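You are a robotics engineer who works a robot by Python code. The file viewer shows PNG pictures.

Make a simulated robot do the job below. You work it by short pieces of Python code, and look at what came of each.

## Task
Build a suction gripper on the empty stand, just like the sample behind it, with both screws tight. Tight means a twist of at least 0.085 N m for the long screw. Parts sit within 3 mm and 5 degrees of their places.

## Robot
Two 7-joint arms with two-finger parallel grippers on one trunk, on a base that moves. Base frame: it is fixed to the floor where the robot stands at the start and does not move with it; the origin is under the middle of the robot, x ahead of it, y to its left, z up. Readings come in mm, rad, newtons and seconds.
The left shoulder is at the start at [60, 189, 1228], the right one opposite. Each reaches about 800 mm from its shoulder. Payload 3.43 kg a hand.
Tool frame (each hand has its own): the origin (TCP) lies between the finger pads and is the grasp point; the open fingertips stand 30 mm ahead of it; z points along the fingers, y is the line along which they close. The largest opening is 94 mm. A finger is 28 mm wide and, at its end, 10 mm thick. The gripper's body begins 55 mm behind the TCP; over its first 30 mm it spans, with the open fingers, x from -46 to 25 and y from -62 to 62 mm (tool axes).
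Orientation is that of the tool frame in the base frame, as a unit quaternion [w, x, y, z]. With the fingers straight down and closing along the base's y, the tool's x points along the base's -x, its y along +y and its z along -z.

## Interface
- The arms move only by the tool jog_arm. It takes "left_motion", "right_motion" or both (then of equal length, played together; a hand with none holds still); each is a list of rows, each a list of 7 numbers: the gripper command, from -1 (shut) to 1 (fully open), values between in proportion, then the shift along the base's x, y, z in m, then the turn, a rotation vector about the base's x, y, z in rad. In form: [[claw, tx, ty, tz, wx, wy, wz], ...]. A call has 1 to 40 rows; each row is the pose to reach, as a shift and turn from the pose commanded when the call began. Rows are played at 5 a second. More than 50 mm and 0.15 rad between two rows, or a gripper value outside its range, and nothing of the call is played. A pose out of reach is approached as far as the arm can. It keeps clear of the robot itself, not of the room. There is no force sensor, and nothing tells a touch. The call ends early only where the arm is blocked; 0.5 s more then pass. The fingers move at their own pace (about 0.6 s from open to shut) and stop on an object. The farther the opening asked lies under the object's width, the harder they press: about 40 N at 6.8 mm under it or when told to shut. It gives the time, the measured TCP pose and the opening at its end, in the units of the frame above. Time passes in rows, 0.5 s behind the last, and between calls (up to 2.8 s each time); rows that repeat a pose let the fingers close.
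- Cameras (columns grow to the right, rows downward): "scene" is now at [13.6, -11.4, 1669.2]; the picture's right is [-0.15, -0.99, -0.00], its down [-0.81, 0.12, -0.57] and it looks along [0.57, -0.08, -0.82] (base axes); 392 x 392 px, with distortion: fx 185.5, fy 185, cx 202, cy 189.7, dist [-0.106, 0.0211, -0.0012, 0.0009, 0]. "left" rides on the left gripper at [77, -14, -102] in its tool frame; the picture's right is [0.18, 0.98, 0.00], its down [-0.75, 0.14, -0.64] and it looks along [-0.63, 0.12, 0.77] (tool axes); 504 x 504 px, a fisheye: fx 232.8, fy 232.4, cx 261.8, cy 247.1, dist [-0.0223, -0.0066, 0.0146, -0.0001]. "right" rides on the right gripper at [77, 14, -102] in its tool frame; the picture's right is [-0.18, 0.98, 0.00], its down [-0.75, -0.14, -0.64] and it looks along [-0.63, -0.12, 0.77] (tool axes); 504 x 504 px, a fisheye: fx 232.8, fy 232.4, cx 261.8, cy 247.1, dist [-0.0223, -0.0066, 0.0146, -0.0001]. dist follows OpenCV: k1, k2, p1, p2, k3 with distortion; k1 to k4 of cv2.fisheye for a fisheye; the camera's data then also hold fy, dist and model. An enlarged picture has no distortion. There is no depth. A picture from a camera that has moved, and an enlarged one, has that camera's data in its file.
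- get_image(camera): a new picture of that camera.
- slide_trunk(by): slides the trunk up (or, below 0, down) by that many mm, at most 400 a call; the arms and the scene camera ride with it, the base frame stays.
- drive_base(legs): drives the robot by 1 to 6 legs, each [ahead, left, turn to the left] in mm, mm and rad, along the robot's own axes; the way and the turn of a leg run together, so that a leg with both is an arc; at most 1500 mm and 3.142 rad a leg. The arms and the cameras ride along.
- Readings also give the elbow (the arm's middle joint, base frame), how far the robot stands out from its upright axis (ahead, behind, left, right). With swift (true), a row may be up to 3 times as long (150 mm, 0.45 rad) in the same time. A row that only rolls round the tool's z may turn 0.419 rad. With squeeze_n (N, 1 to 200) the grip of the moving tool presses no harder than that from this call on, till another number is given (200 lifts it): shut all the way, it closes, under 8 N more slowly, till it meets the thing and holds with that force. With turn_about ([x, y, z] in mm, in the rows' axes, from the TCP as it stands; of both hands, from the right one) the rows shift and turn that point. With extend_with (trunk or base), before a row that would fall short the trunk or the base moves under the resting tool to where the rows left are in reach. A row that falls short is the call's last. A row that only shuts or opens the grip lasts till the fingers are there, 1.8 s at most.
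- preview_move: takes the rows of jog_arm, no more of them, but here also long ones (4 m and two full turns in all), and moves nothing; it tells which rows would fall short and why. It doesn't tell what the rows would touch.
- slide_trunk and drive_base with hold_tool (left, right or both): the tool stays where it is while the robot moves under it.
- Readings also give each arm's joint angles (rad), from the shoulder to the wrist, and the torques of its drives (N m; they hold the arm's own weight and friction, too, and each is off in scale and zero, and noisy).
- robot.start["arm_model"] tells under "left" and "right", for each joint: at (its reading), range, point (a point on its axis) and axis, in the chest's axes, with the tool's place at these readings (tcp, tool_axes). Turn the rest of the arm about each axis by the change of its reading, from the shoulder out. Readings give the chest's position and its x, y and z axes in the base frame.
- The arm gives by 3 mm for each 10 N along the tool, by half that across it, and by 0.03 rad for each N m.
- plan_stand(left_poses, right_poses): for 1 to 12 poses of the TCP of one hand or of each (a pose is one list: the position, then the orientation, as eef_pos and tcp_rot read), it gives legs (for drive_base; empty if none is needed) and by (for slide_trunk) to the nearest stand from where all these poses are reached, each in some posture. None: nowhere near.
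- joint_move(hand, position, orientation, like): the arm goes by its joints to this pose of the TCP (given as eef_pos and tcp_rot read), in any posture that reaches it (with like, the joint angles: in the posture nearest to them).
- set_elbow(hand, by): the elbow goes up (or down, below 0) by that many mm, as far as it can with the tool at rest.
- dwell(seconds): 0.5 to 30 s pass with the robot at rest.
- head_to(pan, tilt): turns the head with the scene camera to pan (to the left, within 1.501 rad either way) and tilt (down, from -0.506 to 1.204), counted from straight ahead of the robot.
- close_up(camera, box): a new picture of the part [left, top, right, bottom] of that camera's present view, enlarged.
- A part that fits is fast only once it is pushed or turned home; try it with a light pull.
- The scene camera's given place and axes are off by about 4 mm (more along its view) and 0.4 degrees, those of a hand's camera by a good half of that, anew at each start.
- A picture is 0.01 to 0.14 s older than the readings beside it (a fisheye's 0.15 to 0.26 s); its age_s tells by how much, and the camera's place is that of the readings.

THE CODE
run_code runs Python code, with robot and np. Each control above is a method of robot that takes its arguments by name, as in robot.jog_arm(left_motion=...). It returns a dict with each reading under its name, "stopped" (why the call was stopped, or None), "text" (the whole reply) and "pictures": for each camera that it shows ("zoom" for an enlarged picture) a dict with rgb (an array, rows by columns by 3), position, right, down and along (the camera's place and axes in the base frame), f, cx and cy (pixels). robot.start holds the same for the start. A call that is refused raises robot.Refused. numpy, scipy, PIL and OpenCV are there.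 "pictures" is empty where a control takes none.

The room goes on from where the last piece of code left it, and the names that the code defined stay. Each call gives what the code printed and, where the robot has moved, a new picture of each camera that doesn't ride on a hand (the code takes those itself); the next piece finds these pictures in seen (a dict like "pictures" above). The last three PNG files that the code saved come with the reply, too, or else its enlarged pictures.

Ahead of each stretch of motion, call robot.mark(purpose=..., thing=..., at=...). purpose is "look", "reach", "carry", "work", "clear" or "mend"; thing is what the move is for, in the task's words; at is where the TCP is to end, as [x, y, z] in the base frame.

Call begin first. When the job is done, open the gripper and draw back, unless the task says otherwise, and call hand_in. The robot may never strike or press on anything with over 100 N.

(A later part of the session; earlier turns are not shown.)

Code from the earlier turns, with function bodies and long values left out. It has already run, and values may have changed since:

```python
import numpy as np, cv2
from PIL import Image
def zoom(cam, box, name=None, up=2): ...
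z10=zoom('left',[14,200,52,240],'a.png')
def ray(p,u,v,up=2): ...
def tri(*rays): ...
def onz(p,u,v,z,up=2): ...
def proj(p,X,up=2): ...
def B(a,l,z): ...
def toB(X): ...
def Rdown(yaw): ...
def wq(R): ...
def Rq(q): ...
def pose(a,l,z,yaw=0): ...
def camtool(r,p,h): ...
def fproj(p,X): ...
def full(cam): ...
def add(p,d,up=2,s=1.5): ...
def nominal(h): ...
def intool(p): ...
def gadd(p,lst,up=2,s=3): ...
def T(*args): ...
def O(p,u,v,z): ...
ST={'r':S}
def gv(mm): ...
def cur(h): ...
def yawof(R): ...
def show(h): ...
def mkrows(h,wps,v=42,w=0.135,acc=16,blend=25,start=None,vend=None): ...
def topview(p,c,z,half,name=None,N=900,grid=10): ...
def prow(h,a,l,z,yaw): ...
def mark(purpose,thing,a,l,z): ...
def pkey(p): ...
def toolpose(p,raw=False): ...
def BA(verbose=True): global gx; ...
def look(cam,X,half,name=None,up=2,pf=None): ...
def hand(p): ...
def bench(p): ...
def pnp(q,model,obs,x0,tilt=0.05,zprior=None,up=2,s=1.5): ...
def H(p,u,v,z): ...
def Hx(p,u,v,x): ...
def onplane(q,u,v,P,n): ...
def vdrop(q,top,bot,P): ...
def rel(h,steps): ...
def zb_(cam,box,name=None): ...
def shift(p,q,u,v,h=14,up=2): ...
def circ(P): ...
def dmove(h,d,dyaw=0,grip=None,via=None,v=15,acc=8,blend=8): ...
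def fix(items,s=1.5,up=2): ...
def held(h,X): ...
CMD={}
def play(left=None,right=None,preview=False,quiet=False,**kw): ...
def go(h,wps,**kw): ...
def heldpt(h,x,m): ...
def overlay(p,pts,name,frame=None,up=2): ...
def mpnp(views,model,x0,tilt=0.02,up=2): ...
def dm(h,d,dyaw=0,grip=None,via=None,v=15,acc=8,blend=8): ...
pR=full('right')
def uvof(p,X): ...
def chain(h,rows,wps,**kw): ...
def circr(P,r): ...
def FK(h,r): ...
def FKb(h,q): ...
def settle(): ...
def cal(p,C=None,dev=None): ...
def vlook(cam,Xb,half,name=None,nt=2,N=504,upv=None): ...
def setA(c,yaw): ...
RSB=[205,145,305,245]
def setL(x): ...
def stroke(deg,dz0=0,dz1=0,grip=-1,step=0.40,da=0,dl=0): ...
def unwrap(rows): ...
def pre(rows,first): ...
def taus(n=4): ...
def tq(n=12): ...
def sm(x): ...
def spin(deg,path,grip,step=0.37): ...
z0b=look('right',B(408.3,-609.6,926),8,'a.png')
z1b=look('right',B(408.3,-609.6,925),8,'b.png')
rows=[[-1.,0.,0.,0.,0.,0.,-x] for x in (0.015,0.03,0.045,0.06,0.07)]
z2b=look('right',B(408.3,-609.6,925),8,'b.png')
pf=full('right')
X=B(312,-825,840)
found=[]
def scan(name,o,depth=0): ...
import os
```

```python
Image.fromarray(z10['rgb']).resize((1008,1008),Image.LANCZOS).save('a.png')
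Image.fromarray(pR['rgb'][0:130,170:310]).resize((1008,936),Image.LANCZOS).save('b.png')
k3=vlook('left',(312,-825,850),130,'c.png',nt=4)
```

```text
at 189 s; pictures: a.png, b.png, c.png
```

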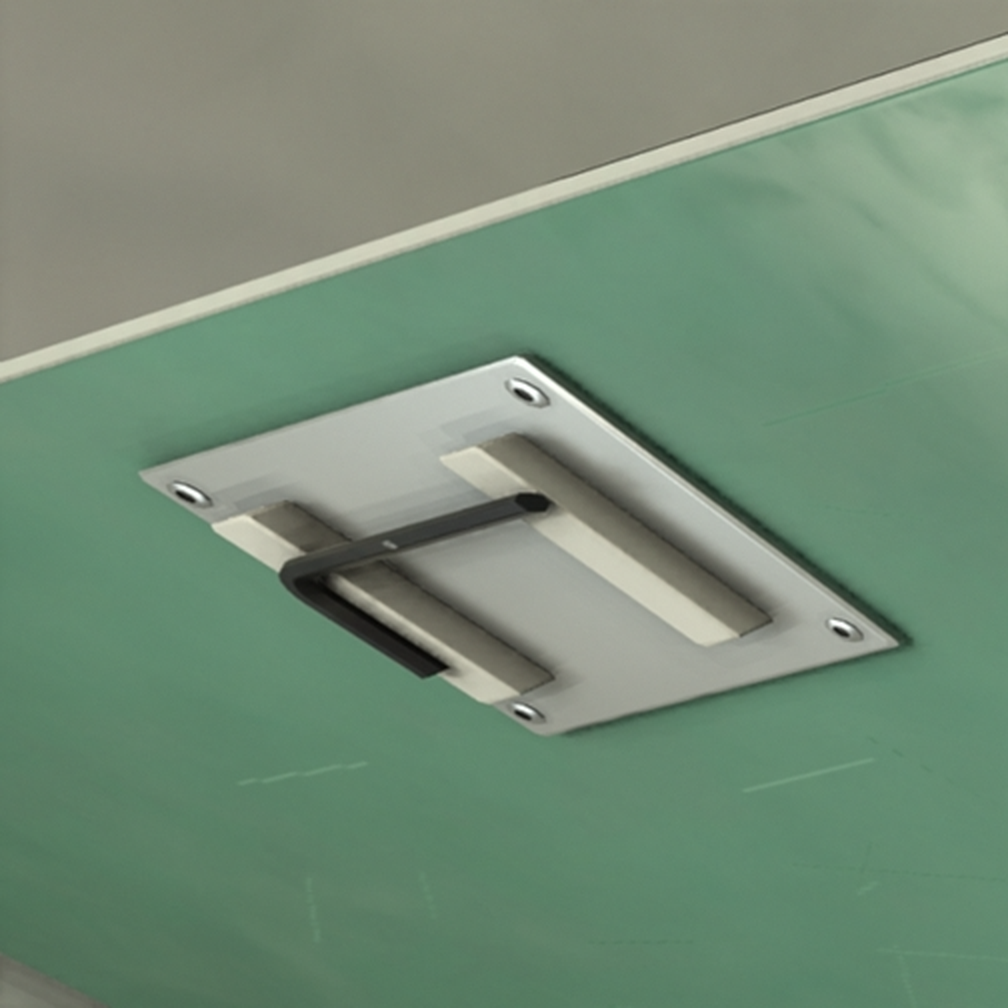

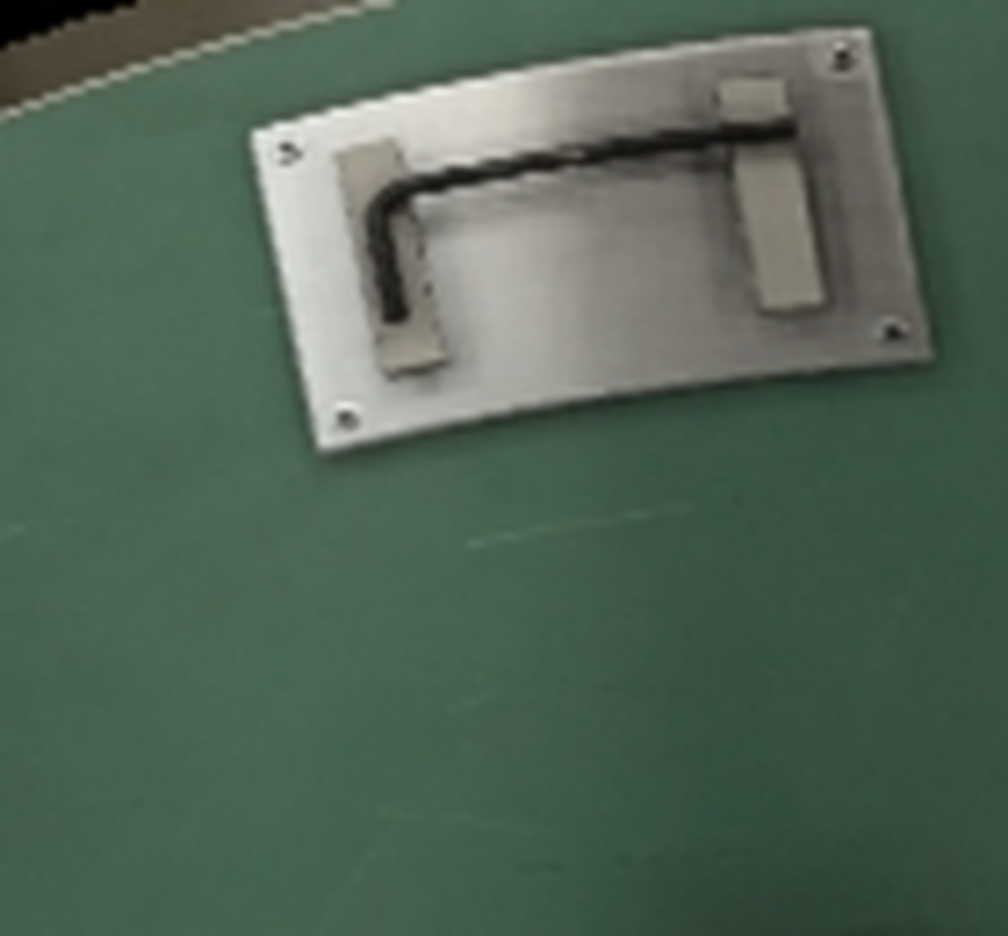

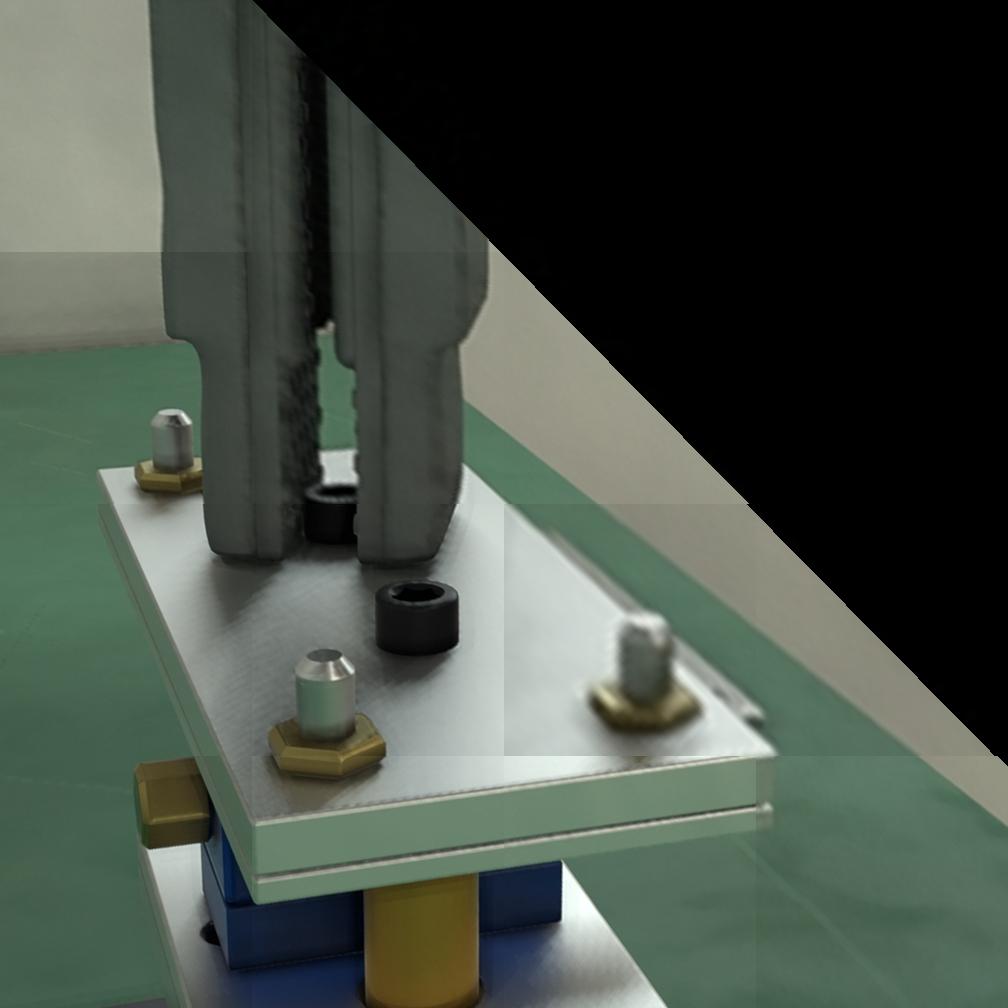

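```python
def samp(n):
    rs=[robot.dwell(seconds=0.5) for _ in range(n)]; ST['r']=rs[-1]
    t=np.array([r['right_joint torques'] for r in rs]); q=np.array([r['right_joint angles'] for r in rs])
    print('tau',np.round(t.mean(0),3).tolist(),'j5',t[:,4].tolist(),'j7',t[:,6].tolist(),'q',q[0].tolist(),q[-1].tolist()); return t.mean(0)
t1=samp(4)
mark('clear','long screw (right)',408.3,-609.2,949.6)
play(right=rel('right',[(gv(15),0,0,0)]))
t2=samp(4)
print('diff',np.round(t1-t2,3))
# key from old pictures (pR crop: u=170+x/7.2, v=y/7.2)
def cr(x,y): return (2*(170+x/7.2),2*(y/7.2))
for nm,a,b in [('long end',(533,502),(795,128)),('short end',(435,675),(395,320)),('bend',(290,575),(380,198)),('rivNL',(527,392),(842,57)),('rivFL',(843,629),(892,330)),('rivFR',(524,712),(346,417)),('rivNR',(188,493),(289,153)),('blkL_FR',(709,646),(762,310)),('blkL_FL',(738,638),(823,303))]:
    print(nm,T((z10,*a),(pR,*cr(*b))))
```

```text
tau [-1.17, -6.458, -5.752, -0.812, 0.08, -0.012, 0.092] j5 [0.13, 0.06, 0.07, 0.06] j7 [0.12, 0.07, 0.08, 0.1] q [-0.7, 0.117, 1.407, 1.62, 2.88, -0.002, 2.964] [-0.7, 0.117, 1.407, 1.62, 2.88, -0.002, 2.964]
1 rows, t 192.3 stopped None
right TCP(bench) [408.42, -609.83, 951.02] yaw 65.98 tilt mrad [1.4, -3.7] gap 15.2 read [ 408.6 -609.7  948.8] q [-0.702, 0.089, 1.44, 1.602, 2.88, -0.01, 2.965] tau [-1.4, -7.34, -5.49, -0.98, 0.09, -0.21, 0.16]
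   meas-cmd [ 0.2 -0.9  1.4] [-2.6 -2.1  1.7]
tau [-1.04, -6.812, -5.952, -0.948, 0.082, -0.053, 0.103] j5 [0.1, 0.06, 0.08, 0.09] j7 [0.07, 0.12, 0.12, 0.1] q [-0.703, 0.089, 1.44, 1.6, 2.88, -0.01, 2.965] [-0.702, 0.091, 1.44, 1.602, 2.88, -0.01, 2.965]
diff [-0.1  0.4  0.2  0.1 -0.   0.  -0. ]
long end (array([ 354.1, -784.8,  818.6]), [44.13, 44.13])
short end (array([ 377.1, -860.6,  830. ]), [34.76, 34.76])
bend (array([ 352.3, -859.4,  827.1]), [43.1, 43.1])
rivNL (array([ 338.1, -773.7,  802.4]), [51.1, 51.1])
rivFL (array([ 396. , -769.3,  809.8]), [32.31, 32.31])
rivFR (array([ 392. , -874.6,  819.9]), [31.57, 31.57])
rivNR (array([ 335.6, -875.4,  814.6]), [50.16, 50.16])
blkL_FR (array([ 388.9, -793.9,  820.3]), [32.62, 32.62])
blkL_FL (array([ 389.3, -782.7,  820.4]), [33.09, 33.09])
at 194 s; pictures: scene
```

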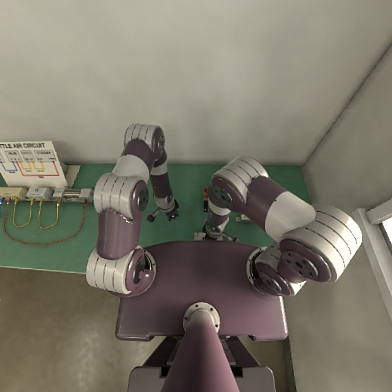

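```python
pts=[('long end',(533,502),(795,128),838),('short end',(435,675),(395,320),838),('bend',(290,575),(380,198),838),('rivNL',(527,392),(842,57),824),('rivFL',(843,629),(892,330),824),('rivFR',(524,712),(346,417),824),('rivNR',(188,493),(289,153),824),('blkL_FR',(709,646),(762,310),835),('blkL_FL',(738,638),(823,303),835),('blkL_FL bottom',(771,622),(823,303),823)]
for nm,a,b,z in pts: print(nm,O(z10,*a,z),O(pR,*cr(*b),z))
print('edge',O(z10,100,352,821),O(z10,900,85,821))
print({k:(v if k!='rgb' else v.shape) for k,v in pR.items()})
print(ST['r']['text'])
```

```text
long end [ 308.5 -758.4  838. ] [ 399.5 -782.5  838. ]
short end [ 341.5 -851.8  838. ] [ 412.  -855.6  838. ]
bend [ 308.8 -848.8  838. ] [ 396.2 -853.9  838. ]
rivNL [ 286.6 -746.9  824. ] [ 391.2 -772.5  824. ]
rivFL [ 360.6 -747.6  824. ] [ 428.1 -766.9  824. ]
rivFR [ 359.9 -871.9  824. ] [ 423.3 -870.   824. ]
rivNR [ 285.8 -871.   824. ] [ 386.8 -869.6  824. ]
blkL_FR [ 353.4 -771.1  835. ] [ 421.5 -790.8  835. ]
blkL_FL [ 353.4 -760.1  835. ] [ 422.4 -779.9  835. ]
blkL_FL bottom [ 354.1 -766.7  823. ] [ 422.2 -779.   823. ]
edge [ 252.6 -844.8  821. ] [ 252.4 -575.9  821. ]
{'position': array([ 722.4, -564.8, 1237. ]), 'right': array([-0.2,  1. ,  0. ]), 'down': array([0.7, 0.2, 0.6]), 'along': array([ 0.6,  0.2, -0.8]), 'f': 232.8, 'cx': 261.8, 'cy': 247.1, 'fy': 232.4, 'dist': array([-0., -0.,  0., -0.]), 'model': 'fisheye', 'age_s': 0.21, 'rgb': (504, 504, 3), 'cam': 'right'}
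t: 194.3
left_eef_pos: [648.5, -159.5, 900.4]
left_tcp_rot: [-0.002, 0.268, 0.963, -0.001]
left_finger_gap: 17.3
left_joint angles: [-0.155, 0.995, 0.377, 1.929, 0.005, -0.157, -0.827]
left_joint torques: [0.17, -12.6, -5.74, 0.68, 0.02, 0.05, -0.01]
left_elbow: [656.3, -157.3, 1380.2]
right_eef_pos: [621.6, -389.8, 949.0]
right_tcp_rot: [0.0, 0.709, -0.706, 0.002]
right_finger_gap: 15.2
right_joint angles: [-0.702, 0.091, 1.44, 1.602, 2.88, -0.01, 2.965]
right_joint torques: [-0.96, -7.08, -5.83, -1.13, 0.09, -0.07, 0.1]
right_elbow: [603.0, -425.9, 1425.0]
trunk travel left (down, up): [-869.0, 121.0]
robot x, y, heading: [394.4, -435.8, 0.437]
stands out: [426.0, 263.0, 264.0, 281.0]
chest position: [398.7, -436.7, 1295.3]
chest axes: [[0.9061, 0.4231, -0.0012], [-0.4231, 0.9061, -0.0002], [0.001, 0.0007, 1.0]]
head pan, tilt: [-0.002, 1.051]
at 194 s; pictures: none, as the robot has not moved
```

```python
z3b=look('right',B(408.3,-609.6,925),8)
def rect(p,c,z,half=6.5,N=500,gain=4):
    g=(np.arange(N)+.5)/N*2*half-half; L_,A_=np.meshgrid(-g,-g)
    X=np.array([B(a+c[0],l+c[1],z) for a,l in zip(A_.ravel(),L_.ravel())]) if False else (np.outer(A_.ravel()+c[0],B(1,0,0))+np.outer(L_.ravel()+c[1],B(0,1,0))+np.array([0,0,z]))
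    U=fproj(cal(p),X).reshape(N,N,2).astype(np.float32)
    im=cv2.remap(p['rgb'],U[...,0],U[...,1],cv2.INTER_CUBIC).astype(float)
    return np.clip(255*(im*gain/255)**0.7,0,255).astype(np.uint8)
ims=[rect(z0b,O(z0b,503,511,926)[:2],926),rect(z1b,O(z1b,492,541,925)[:2],925),rect(z2b,O(z2b,510,506,925)[:2],925),rect(z3b,(408.5,-609.6),925)]
Image.fromarray(np.vstack([np.hstack(ims[:2]),np.hstack(ims[2:])])).save('a.png')
```

```text
at 194 s; pictures: a.png
```

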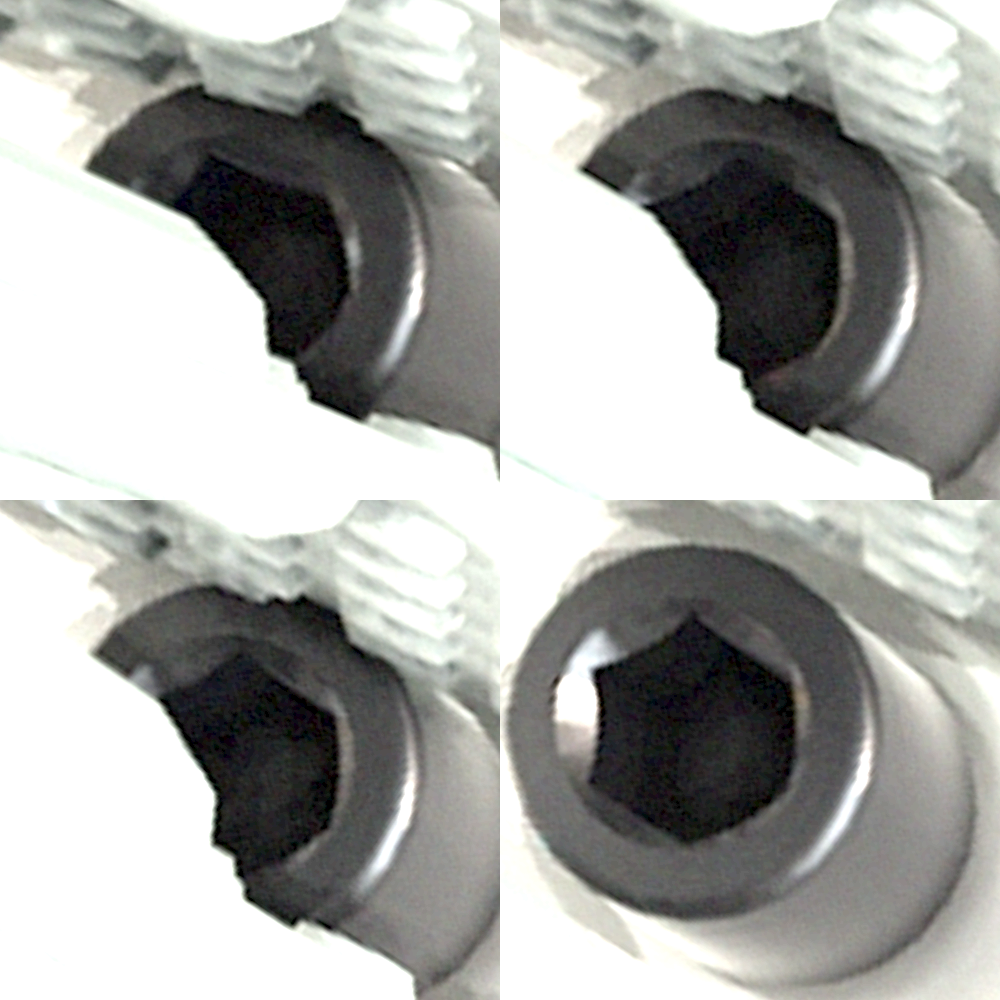

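```python
print(H(z3b,*(fproj(cal(z3b),B(408.5+ (750-730)/500*13*0+0.5,-609.6+1.6,925))[0]*2),-25))
p0=toB(CMD['right'][0]); print(p0)
zz=zb_('right',RSB,'a.png')
```

```text
[  0.6  -1.8 -25. ]
[ 408.3 -609.1  950. ]
at 194 s; pictures: a.png
```

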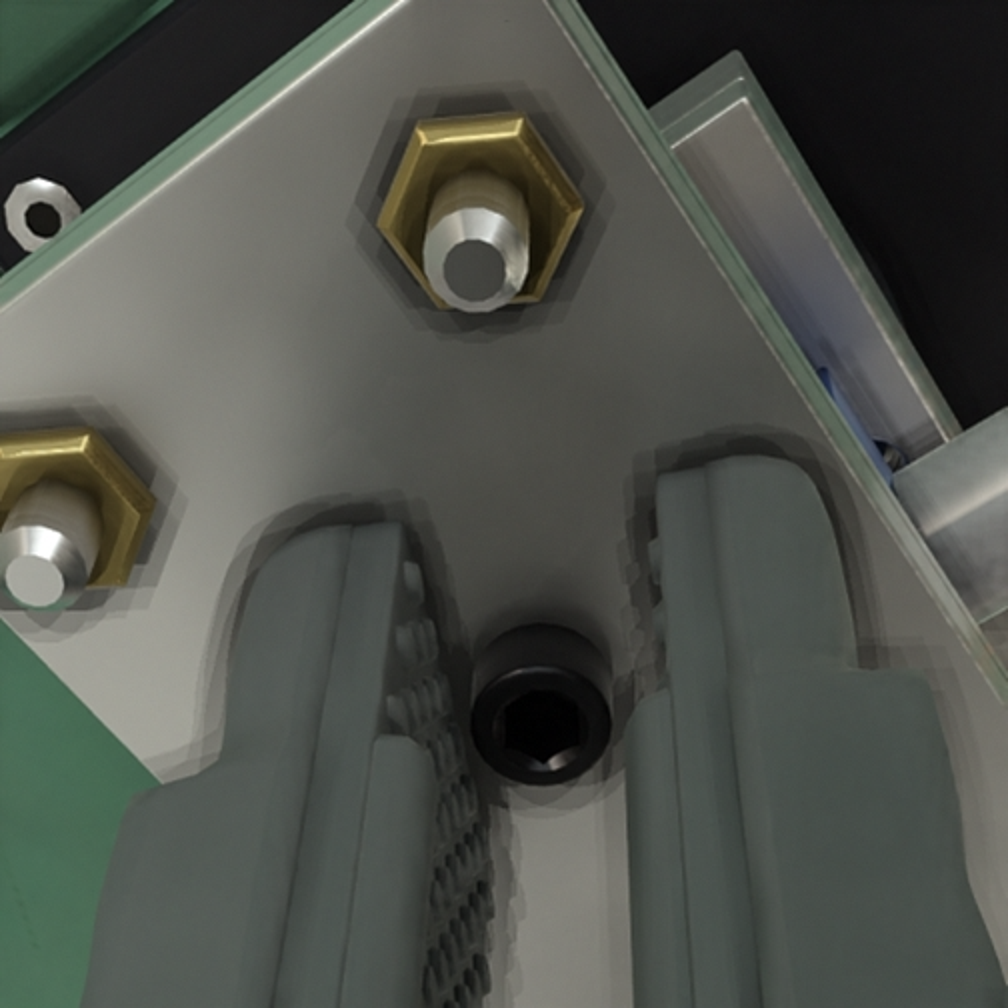

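```python
h=H(zz,541,726,-24.5); print(h, H(zz,474,270,-19.3))
yw=np.radians(66); off=np.array([h[0]*np.cos(yw)-h[1]*np.sin(yw),h[0]*np.sin(yw)+h[1]*np.cos(yw)]); print(off)
pa=vlook('left',(409.5,-580,900),55,nt=4)
mark('work','long screw (right): tighten it',408.3+off[0]*.7,-609.1+off[1]*.7,950)
r1=stroke(95,0,0,grip=gv(15),step=0.38,da=0,dl=0)
for i,x in enumerate(r1): x[1:4]=[float(v) for v in B(*(off*0.7*(i+1)/len(r1)),0)/1000]
last=r1[-1]; r1+=[[-1.]+last[1:],[-1.]+last[1:]]
r2=stroke(-90,0,-0.2,step=0.36); r1+=[[-1.]+[float(v) for v in np.array(x[1:4])+last[1:4]]+[0.,0.,x[6]+last[6]] for x in r2]
play(right=r1); settle(); show('right')
z4b=look('right',B(408.6,-609.6,925),8)
P,_=cur('right'); c4=toB(P)
Image.fromarray(np.hstack([rect(z3b,(409.0,-608.0),925),rect(z4b,c4[:2],c4[2]-24.5)])).save('a.png')
pv2=vlook('left',(408.3,-609.4,922),14,'b.png',nt=2)
pv=vlook('left',(409.5,-580,900),55,'c.png',nt=4)
```

```text
[  0.2  -1.8 -24.5] [-33.2   0.9 -19.3]
[ 1.7 -0.6]
14 rows, t 198.1 stopped None
right TCP(bench) [408.75, -610.2, 950.18] yaw 70.77 tilt mrad [1.4, -2.5] gap 8.6 read [ 408.6 -609.8  949.5] q [-0.698, 0.099, 1.429, 1.604, 2.845, -0.007, 2.915] tau [-1.49, -6.64, -5.39, -1.37, 0.18, 0.05, 0.16]
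   meas-cmd [-0.7 -0.7  0.4] [-0.8 -1.4 -2.4]
right TCP(bench) [408.74, -610.13, 950.23] yaw 70.79 tilt mrad [1.5, -1.9] gap 8.6 read [ 408.7 -609.9  949.5] q [-0.698, 0.099, 1.429, 1.606, 2.845, -0.007, 2.915] tau [-1.24, -6.61, -5.93, -0.67, 0.0, -0.06, 0.04]
at 199 s; pictures: scene, a.png, b.png, c.png
```

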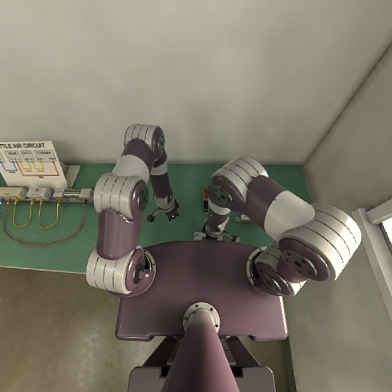

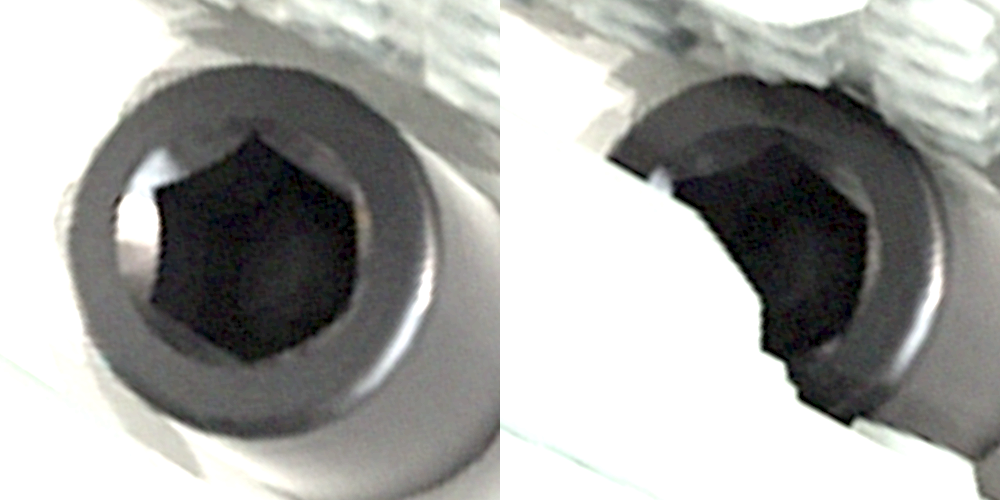

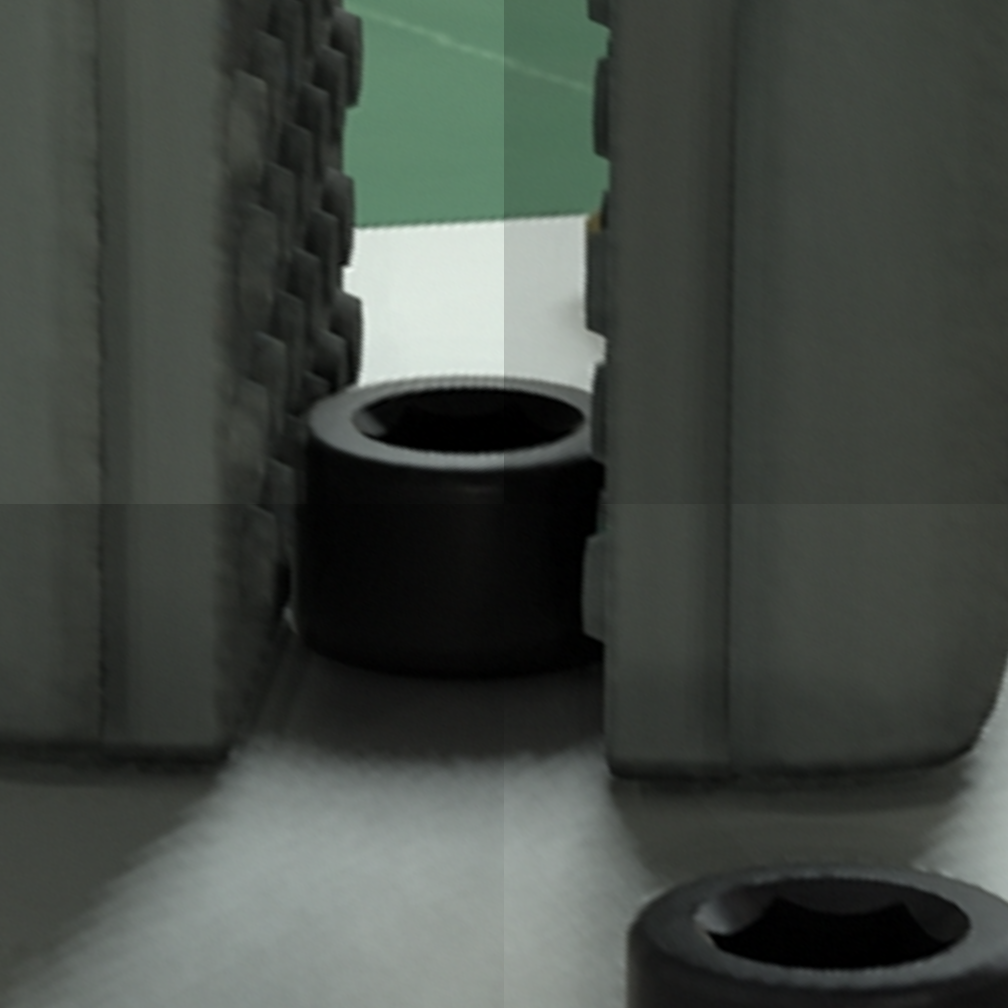

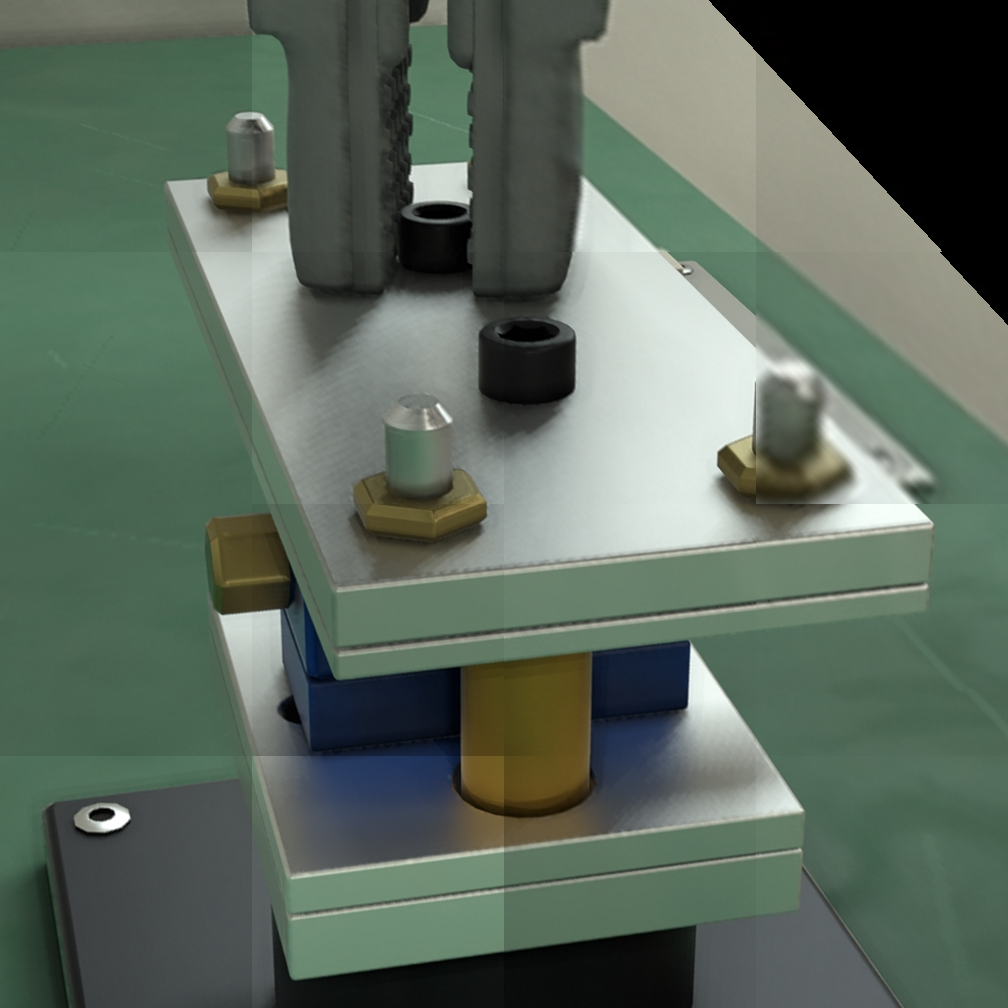

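```python
print(O(pv,527,330,924.7),O(pv,438,211,924.7))
p0=toB(CMD['right'][0]); print(p0); tgt=np.array([410.2,-567.7,949.9]); d=tgt-p0
mark('reach','long screw (left)',*tgt)
g=gv(15)
rows=rel('right',[(g,0,0,0)])+spin(305,lambda t:(d[0]*sm((t-0.2)/0.55),d[1]*sm((t-0.2)/0.55),11*sm(t/0.22)+(d[2]-11)*sm((t-0.75)/0.25)),g,step=0.33)
play(right=rows,swift=True); settle(); show('right')
zz=zb_('right',RSB,'a.png')
z5b=look('right',B(410.2,-567.7,925),8)
P,_=cur('right'); c4=toB(P)
Image.fromarray(rect(z5b,c4[:2],c4[2]-24.7,N=800)).save('b.png')
pv=vlook('left',(409.5,-580,900),55,'c.png',nt=4)
```

```text
[ 410.6 -566.9  924.7] [ 409.6 -608.8  924.7]
[ 409.3 -609.7  949.9]
19 rows, t 203.0 stopped None
right TCP(bench) [410.57, -567.73, 948.96] yaw 16.29 tilt mrad [-1.6, -2.6] gap 14.6 read [ 410.  -567.6  949.6] q [-0.824, 0.305, 1.182, 1.656, 0.248, -0.002, 0.304] tau [-0.6, -7.94, -5.1, -0.73, 0.04, 0.08, 0.08]
   meas-cmd [ 0.4 -0.  -0.9] [-1.2  0.2  7.2]
right TCP(bench) [410.53, -568.05, 949.51] yaw 16.00 tilt mrad [-3.7, -0.2] gap 14.6 read [ 409.9 -567.6  949.6] q [-0.824, 0.302, 1.187, 1.655, 0.25, 0.0, 0.307] tau [-0.78, -8.46, -5.35, -0.95, 0.17, -0.07, 0.18]
at 204 s; pictures: scene, a.png, b.png, c.png
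```

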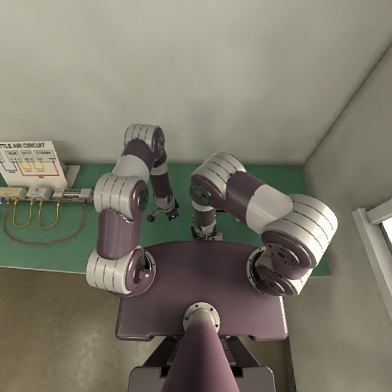

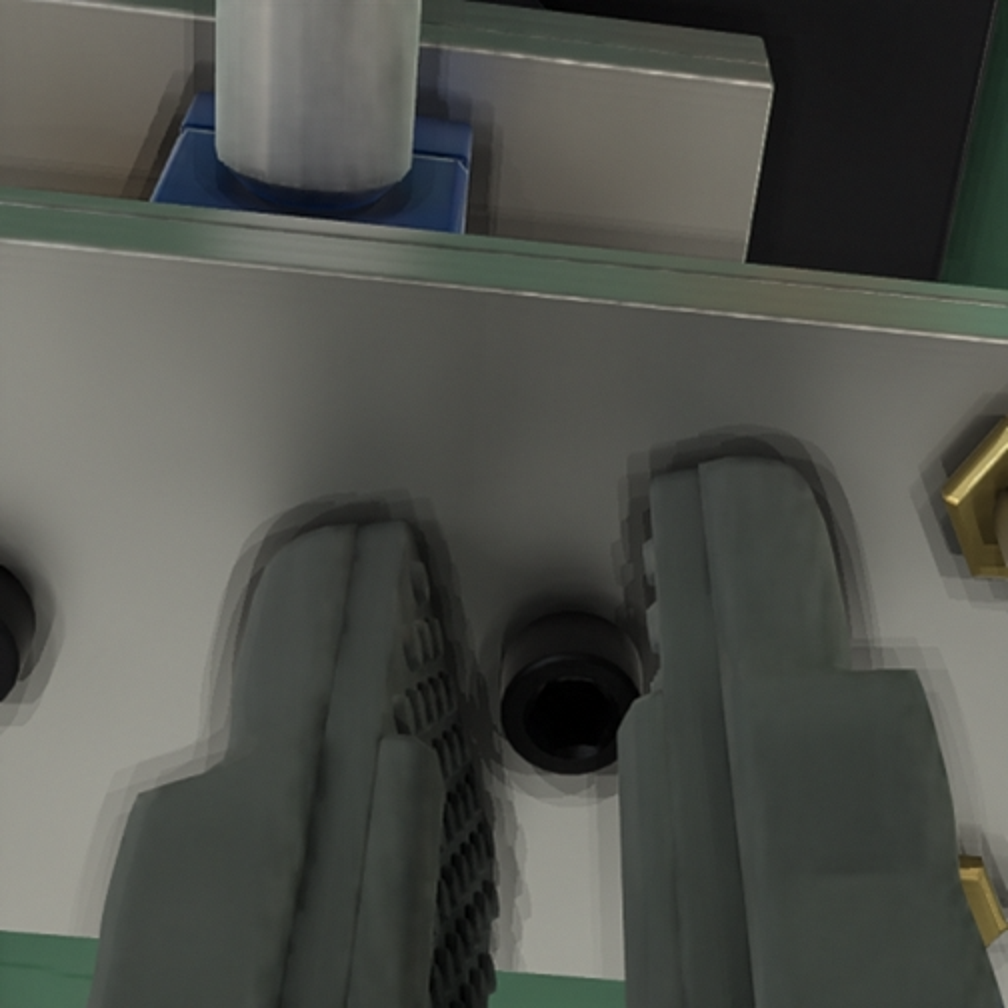

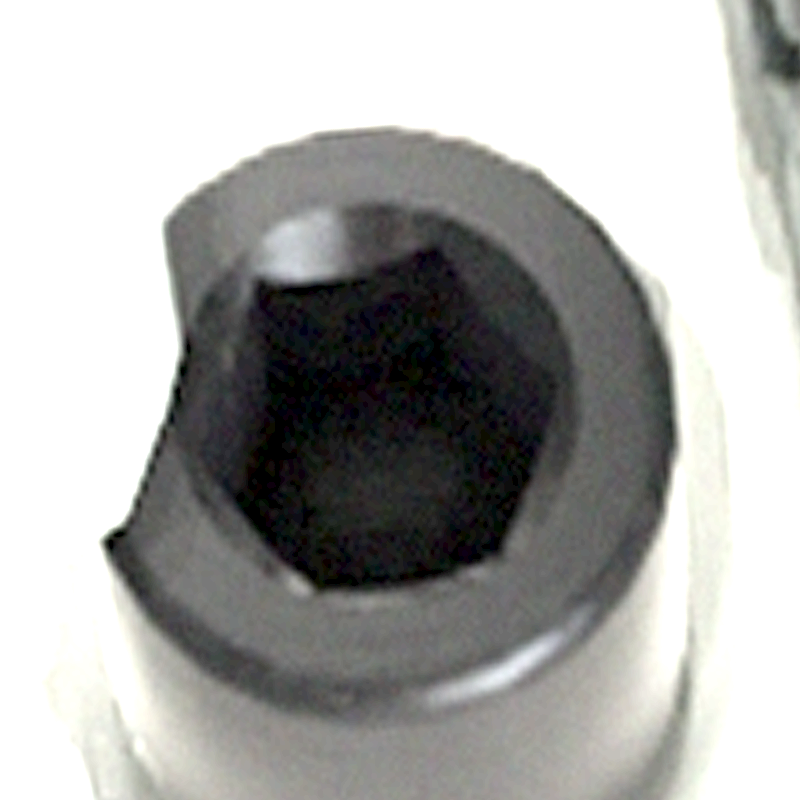

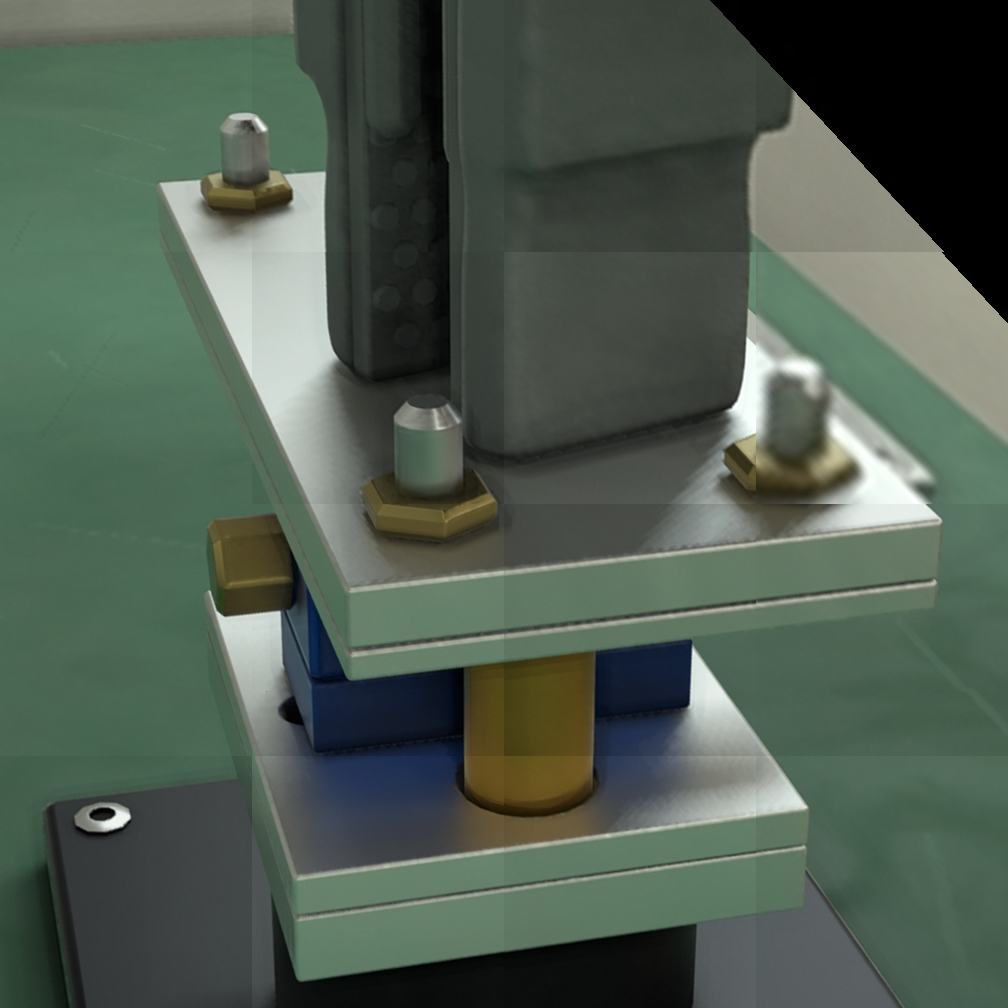

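```python
print(H(zz,571,713,-24.7))
mark('work','long screw (left): tighten it',410.2,-567.5,949.6)
rows=pre(stroke(-150,0,-0.3,step=0.36),rel('right',[(gv(12),-0.1,0.2,0),(-1,-0.1,0.2,0),(-1,-0.1,0.2,0)]))
play(right=rows); settle(); show('right')
z6b=look('right',B(410.2,-567.7,925),8)
P,_=cur('right'); c4=toB(P)
Image.fromarray(rect(z6b,c4[:2],c4[2]-24.7,N=800,gain=3)).save('b.png')
pv=vlook('left',(409.5,-580,900),55,'c.png',nt=4)
```

```text
[ -0.4   0.4 -24.7]
12 rows, t 206.5 stopped None
right TCP(bench) [409.54, -569.28, 949.4] yaw -134.27 tilt mrad [-3.5, 0.4] gap 8.7 read [ 409.7 -567.6  949.6] q [-0.822, 0.298, 1.19, 1.653, 1.564, 0.003, 1.613] tau [-1.5, -8.03, -5.24, -0.9, 0.11, 0.05, 0.12]
   meas-cmd [-0.6 -1.8  0. ] [-1.8  3.9 -4.4]
right TCP(bench) [409.92, -568.59, 949.82] yaw -134.06 tilt mrad [-4.2, 1.2] gap 8.7 read [ 409.6 -567.5  949.6] q [-0.822, 0.3, 1.187, 1.655, 1.564, 0.002, 1.613] tau [-1.12, -8.47, -5.03, -0.96, -0.06, 0.01, 0.05]
at 207 s; pictures: scene, b.png, c.png
```

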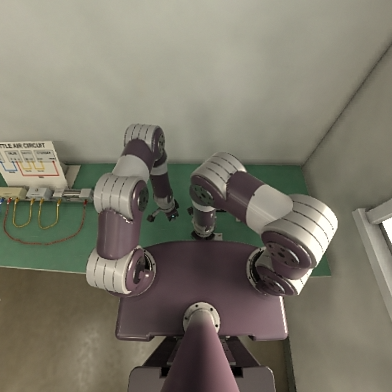

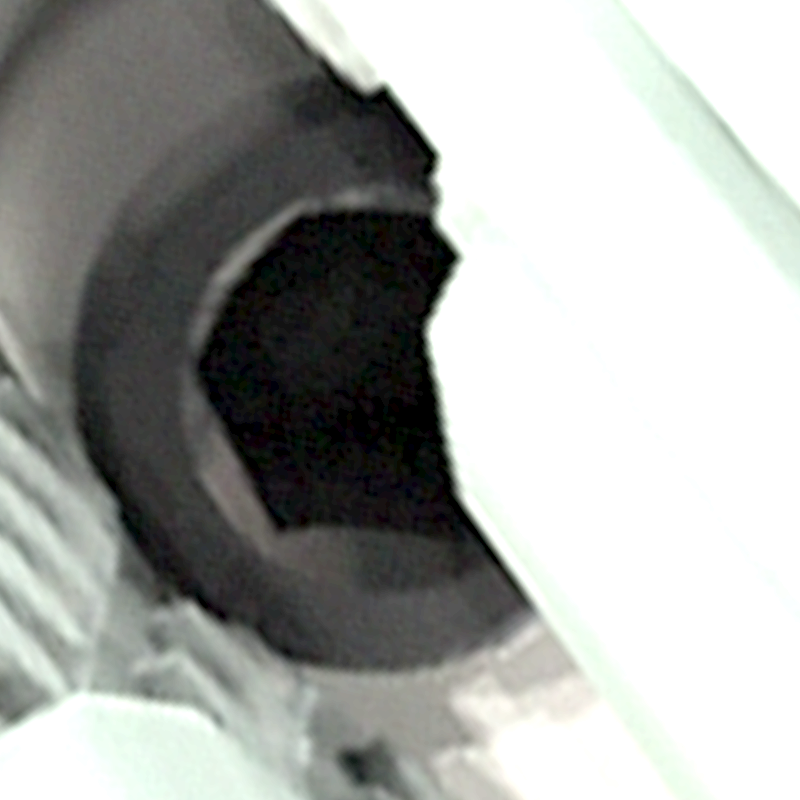

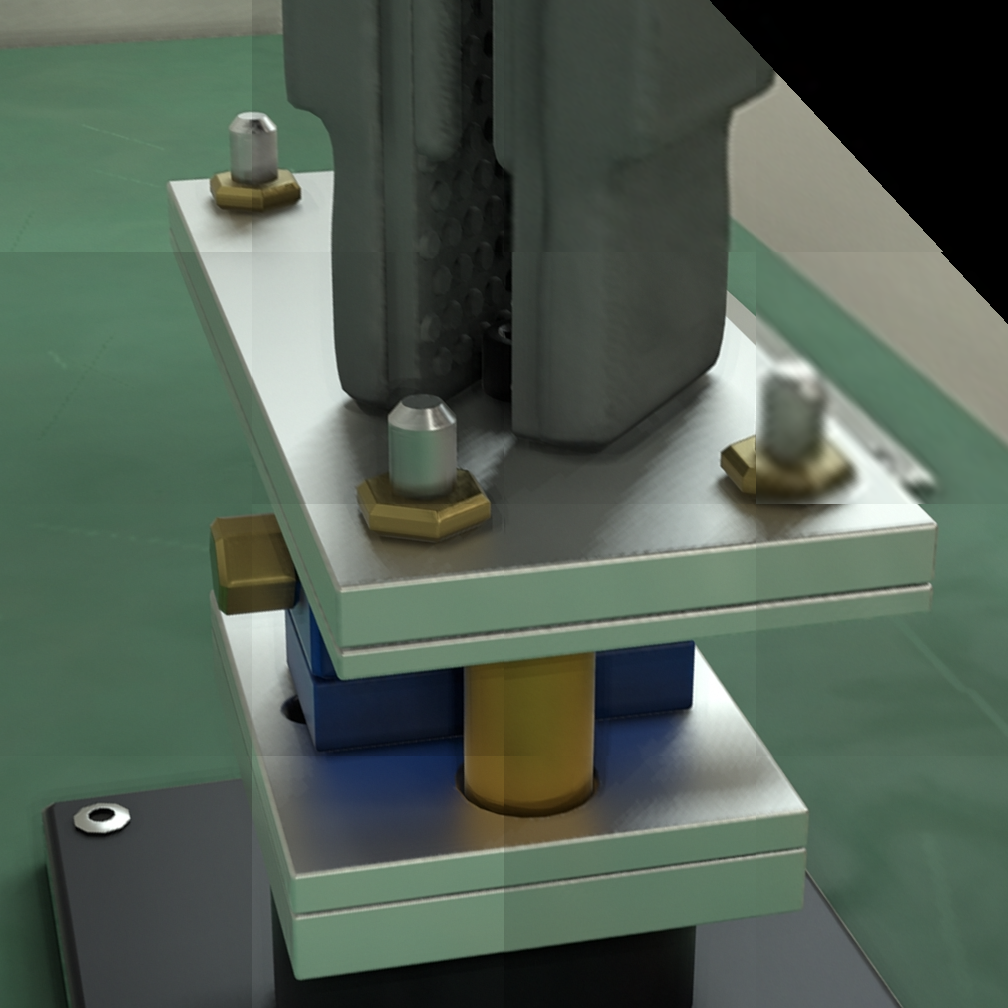

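```python
LOG=[]
def twist(deg,n=2):
    a=np.radians(deg); xs=[]; x=a
    st=[0.008,0.016,0.03]
    for s in st:
        if x<=0.004: break
        xs.append(x); x-=s
    while x>0.01: xs.append(x); x-=0.07
    rows=[[-1.,0.,0.,0.,0.,0.,-float(v)] for v in xs[::-1]]
    r=play(right=rows,quiet=True); rs=[r]+[robot.dwell(seconds=0.5) for _ in range(n)]; ST['r']=rs[-1]
    print('gap',[x['right_finger_gap'] for x in rs],'j5',[x['right_joint torques'][4] for x in rs],'j7',[x['right_joint torques'][6] for x in rs],'qsum',[round(x['right_joint angles'][4]+x['right_joint angles'][6],3) for x in rs], 'cmd yaw %.2f'%np.degrees(yawof(CMD['right'][1])))
    LOG.append(rs)
twist(23)
z7b=look('right',B(410.2,-567.7,925),8)
P,_=cur('right'); c4=toB(P); show('right')
Image.fromarray(rect(z7b,c4[:2],c4[2]-24.7,N=800,gain=3)).save('b.png')
pv=vlook('left',(409.5,-580,900),55,'c.png',nt=4)
```

```text
gap [8.0, 8.0, 8.0] j5 [0.29, 0.18, 0.19] j7 [0.28, 0.21, 0.21] qsum [3.573, 3.577, 3.577] cmd yaw -157.05
right TCP(bench) [409.93, -568.32, 949.26] yaw -157.05 tilt mrad [-2.0, -0.3] gap 8.0 read [ 410.1 -567.1  949.6] q [-0.822, 0.298, 1.19, 1.651, 1.765, 0.002, 1.812] tau [-0.6, -7.02, -4.3, -0.49, 0.19, -0.38, 0.21]
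at 210 s; pictures: scene, b.png, c.png
```

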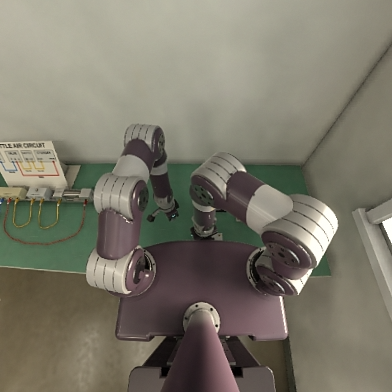

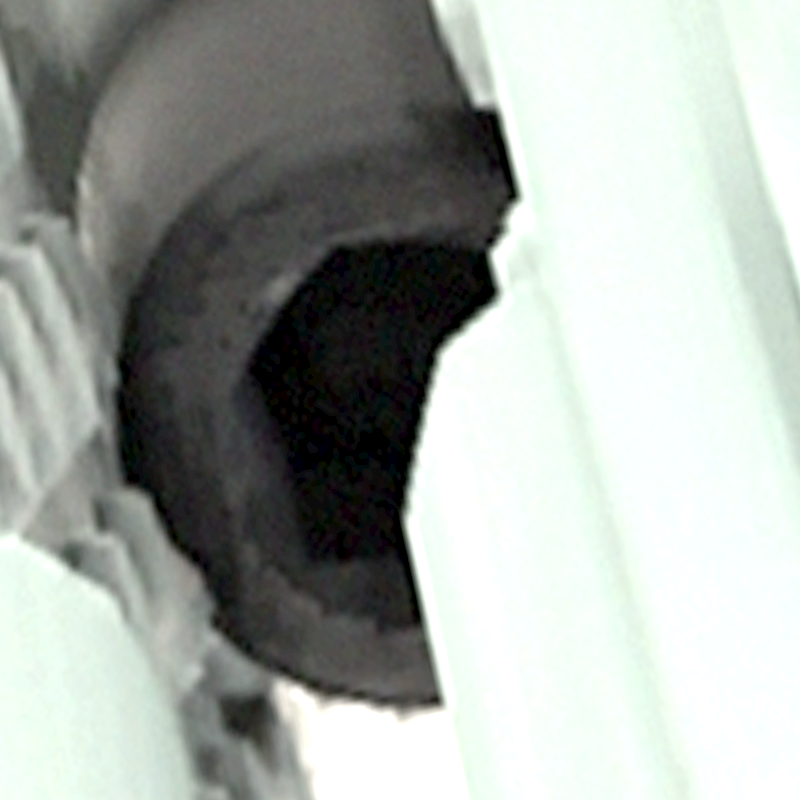

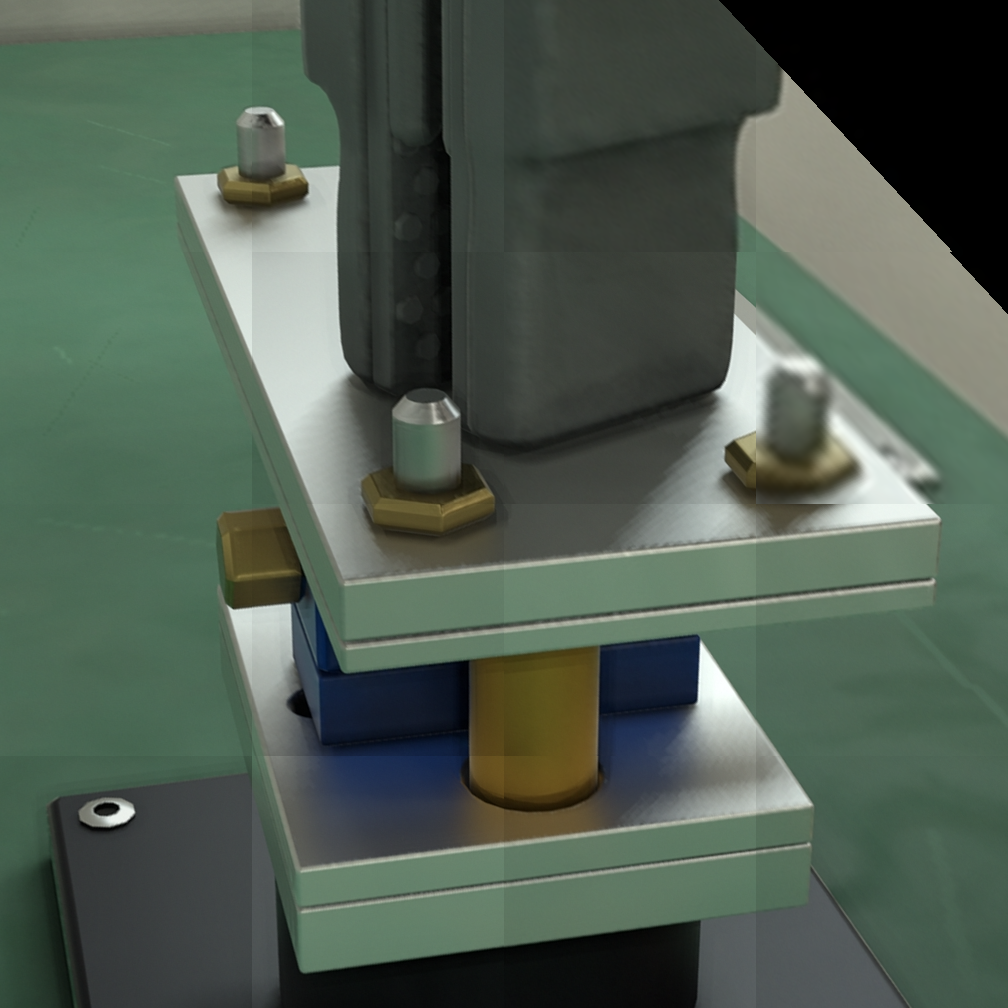

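```python
twist(6,n=3)
z8b=look('right',B(410.2,-567.7,925),8)
P,_=cur('right'); c4=toB(P); show('right')
Image.fromarray(rect(z8b,c4[:2],c4[2]-24.7,N=800,gain=3)).save('b.png')
pv=vlook('left',(409.5,-580,900),55,'c.png',nt=4)
```

```text
gap [8.0, 8.0, 8.0, 8.0] j5 [0.3, 0.17, 0.14, 0.14] j7 [0.28, 0.17, 0.15, 0.15] qsum [3.675, 3.679, 3.679, 3.679] cmd yaw -162.99
right TCP(bench) [410.27, -566.93, 949.25] yaw -163.00 tilt mrad [-0.7, 0.7] gap 8.0 read [ 410.2 -567.2  949.6] q [-0.824, 0.298, 1.19, 1.651, 1.815, 0.0, 1.864] tau [-0.65, -7.39, -4.96, -0.06, 0.14, -0.41, 0.15]
at 212 s; pictures: scene, b.png, c.png
```

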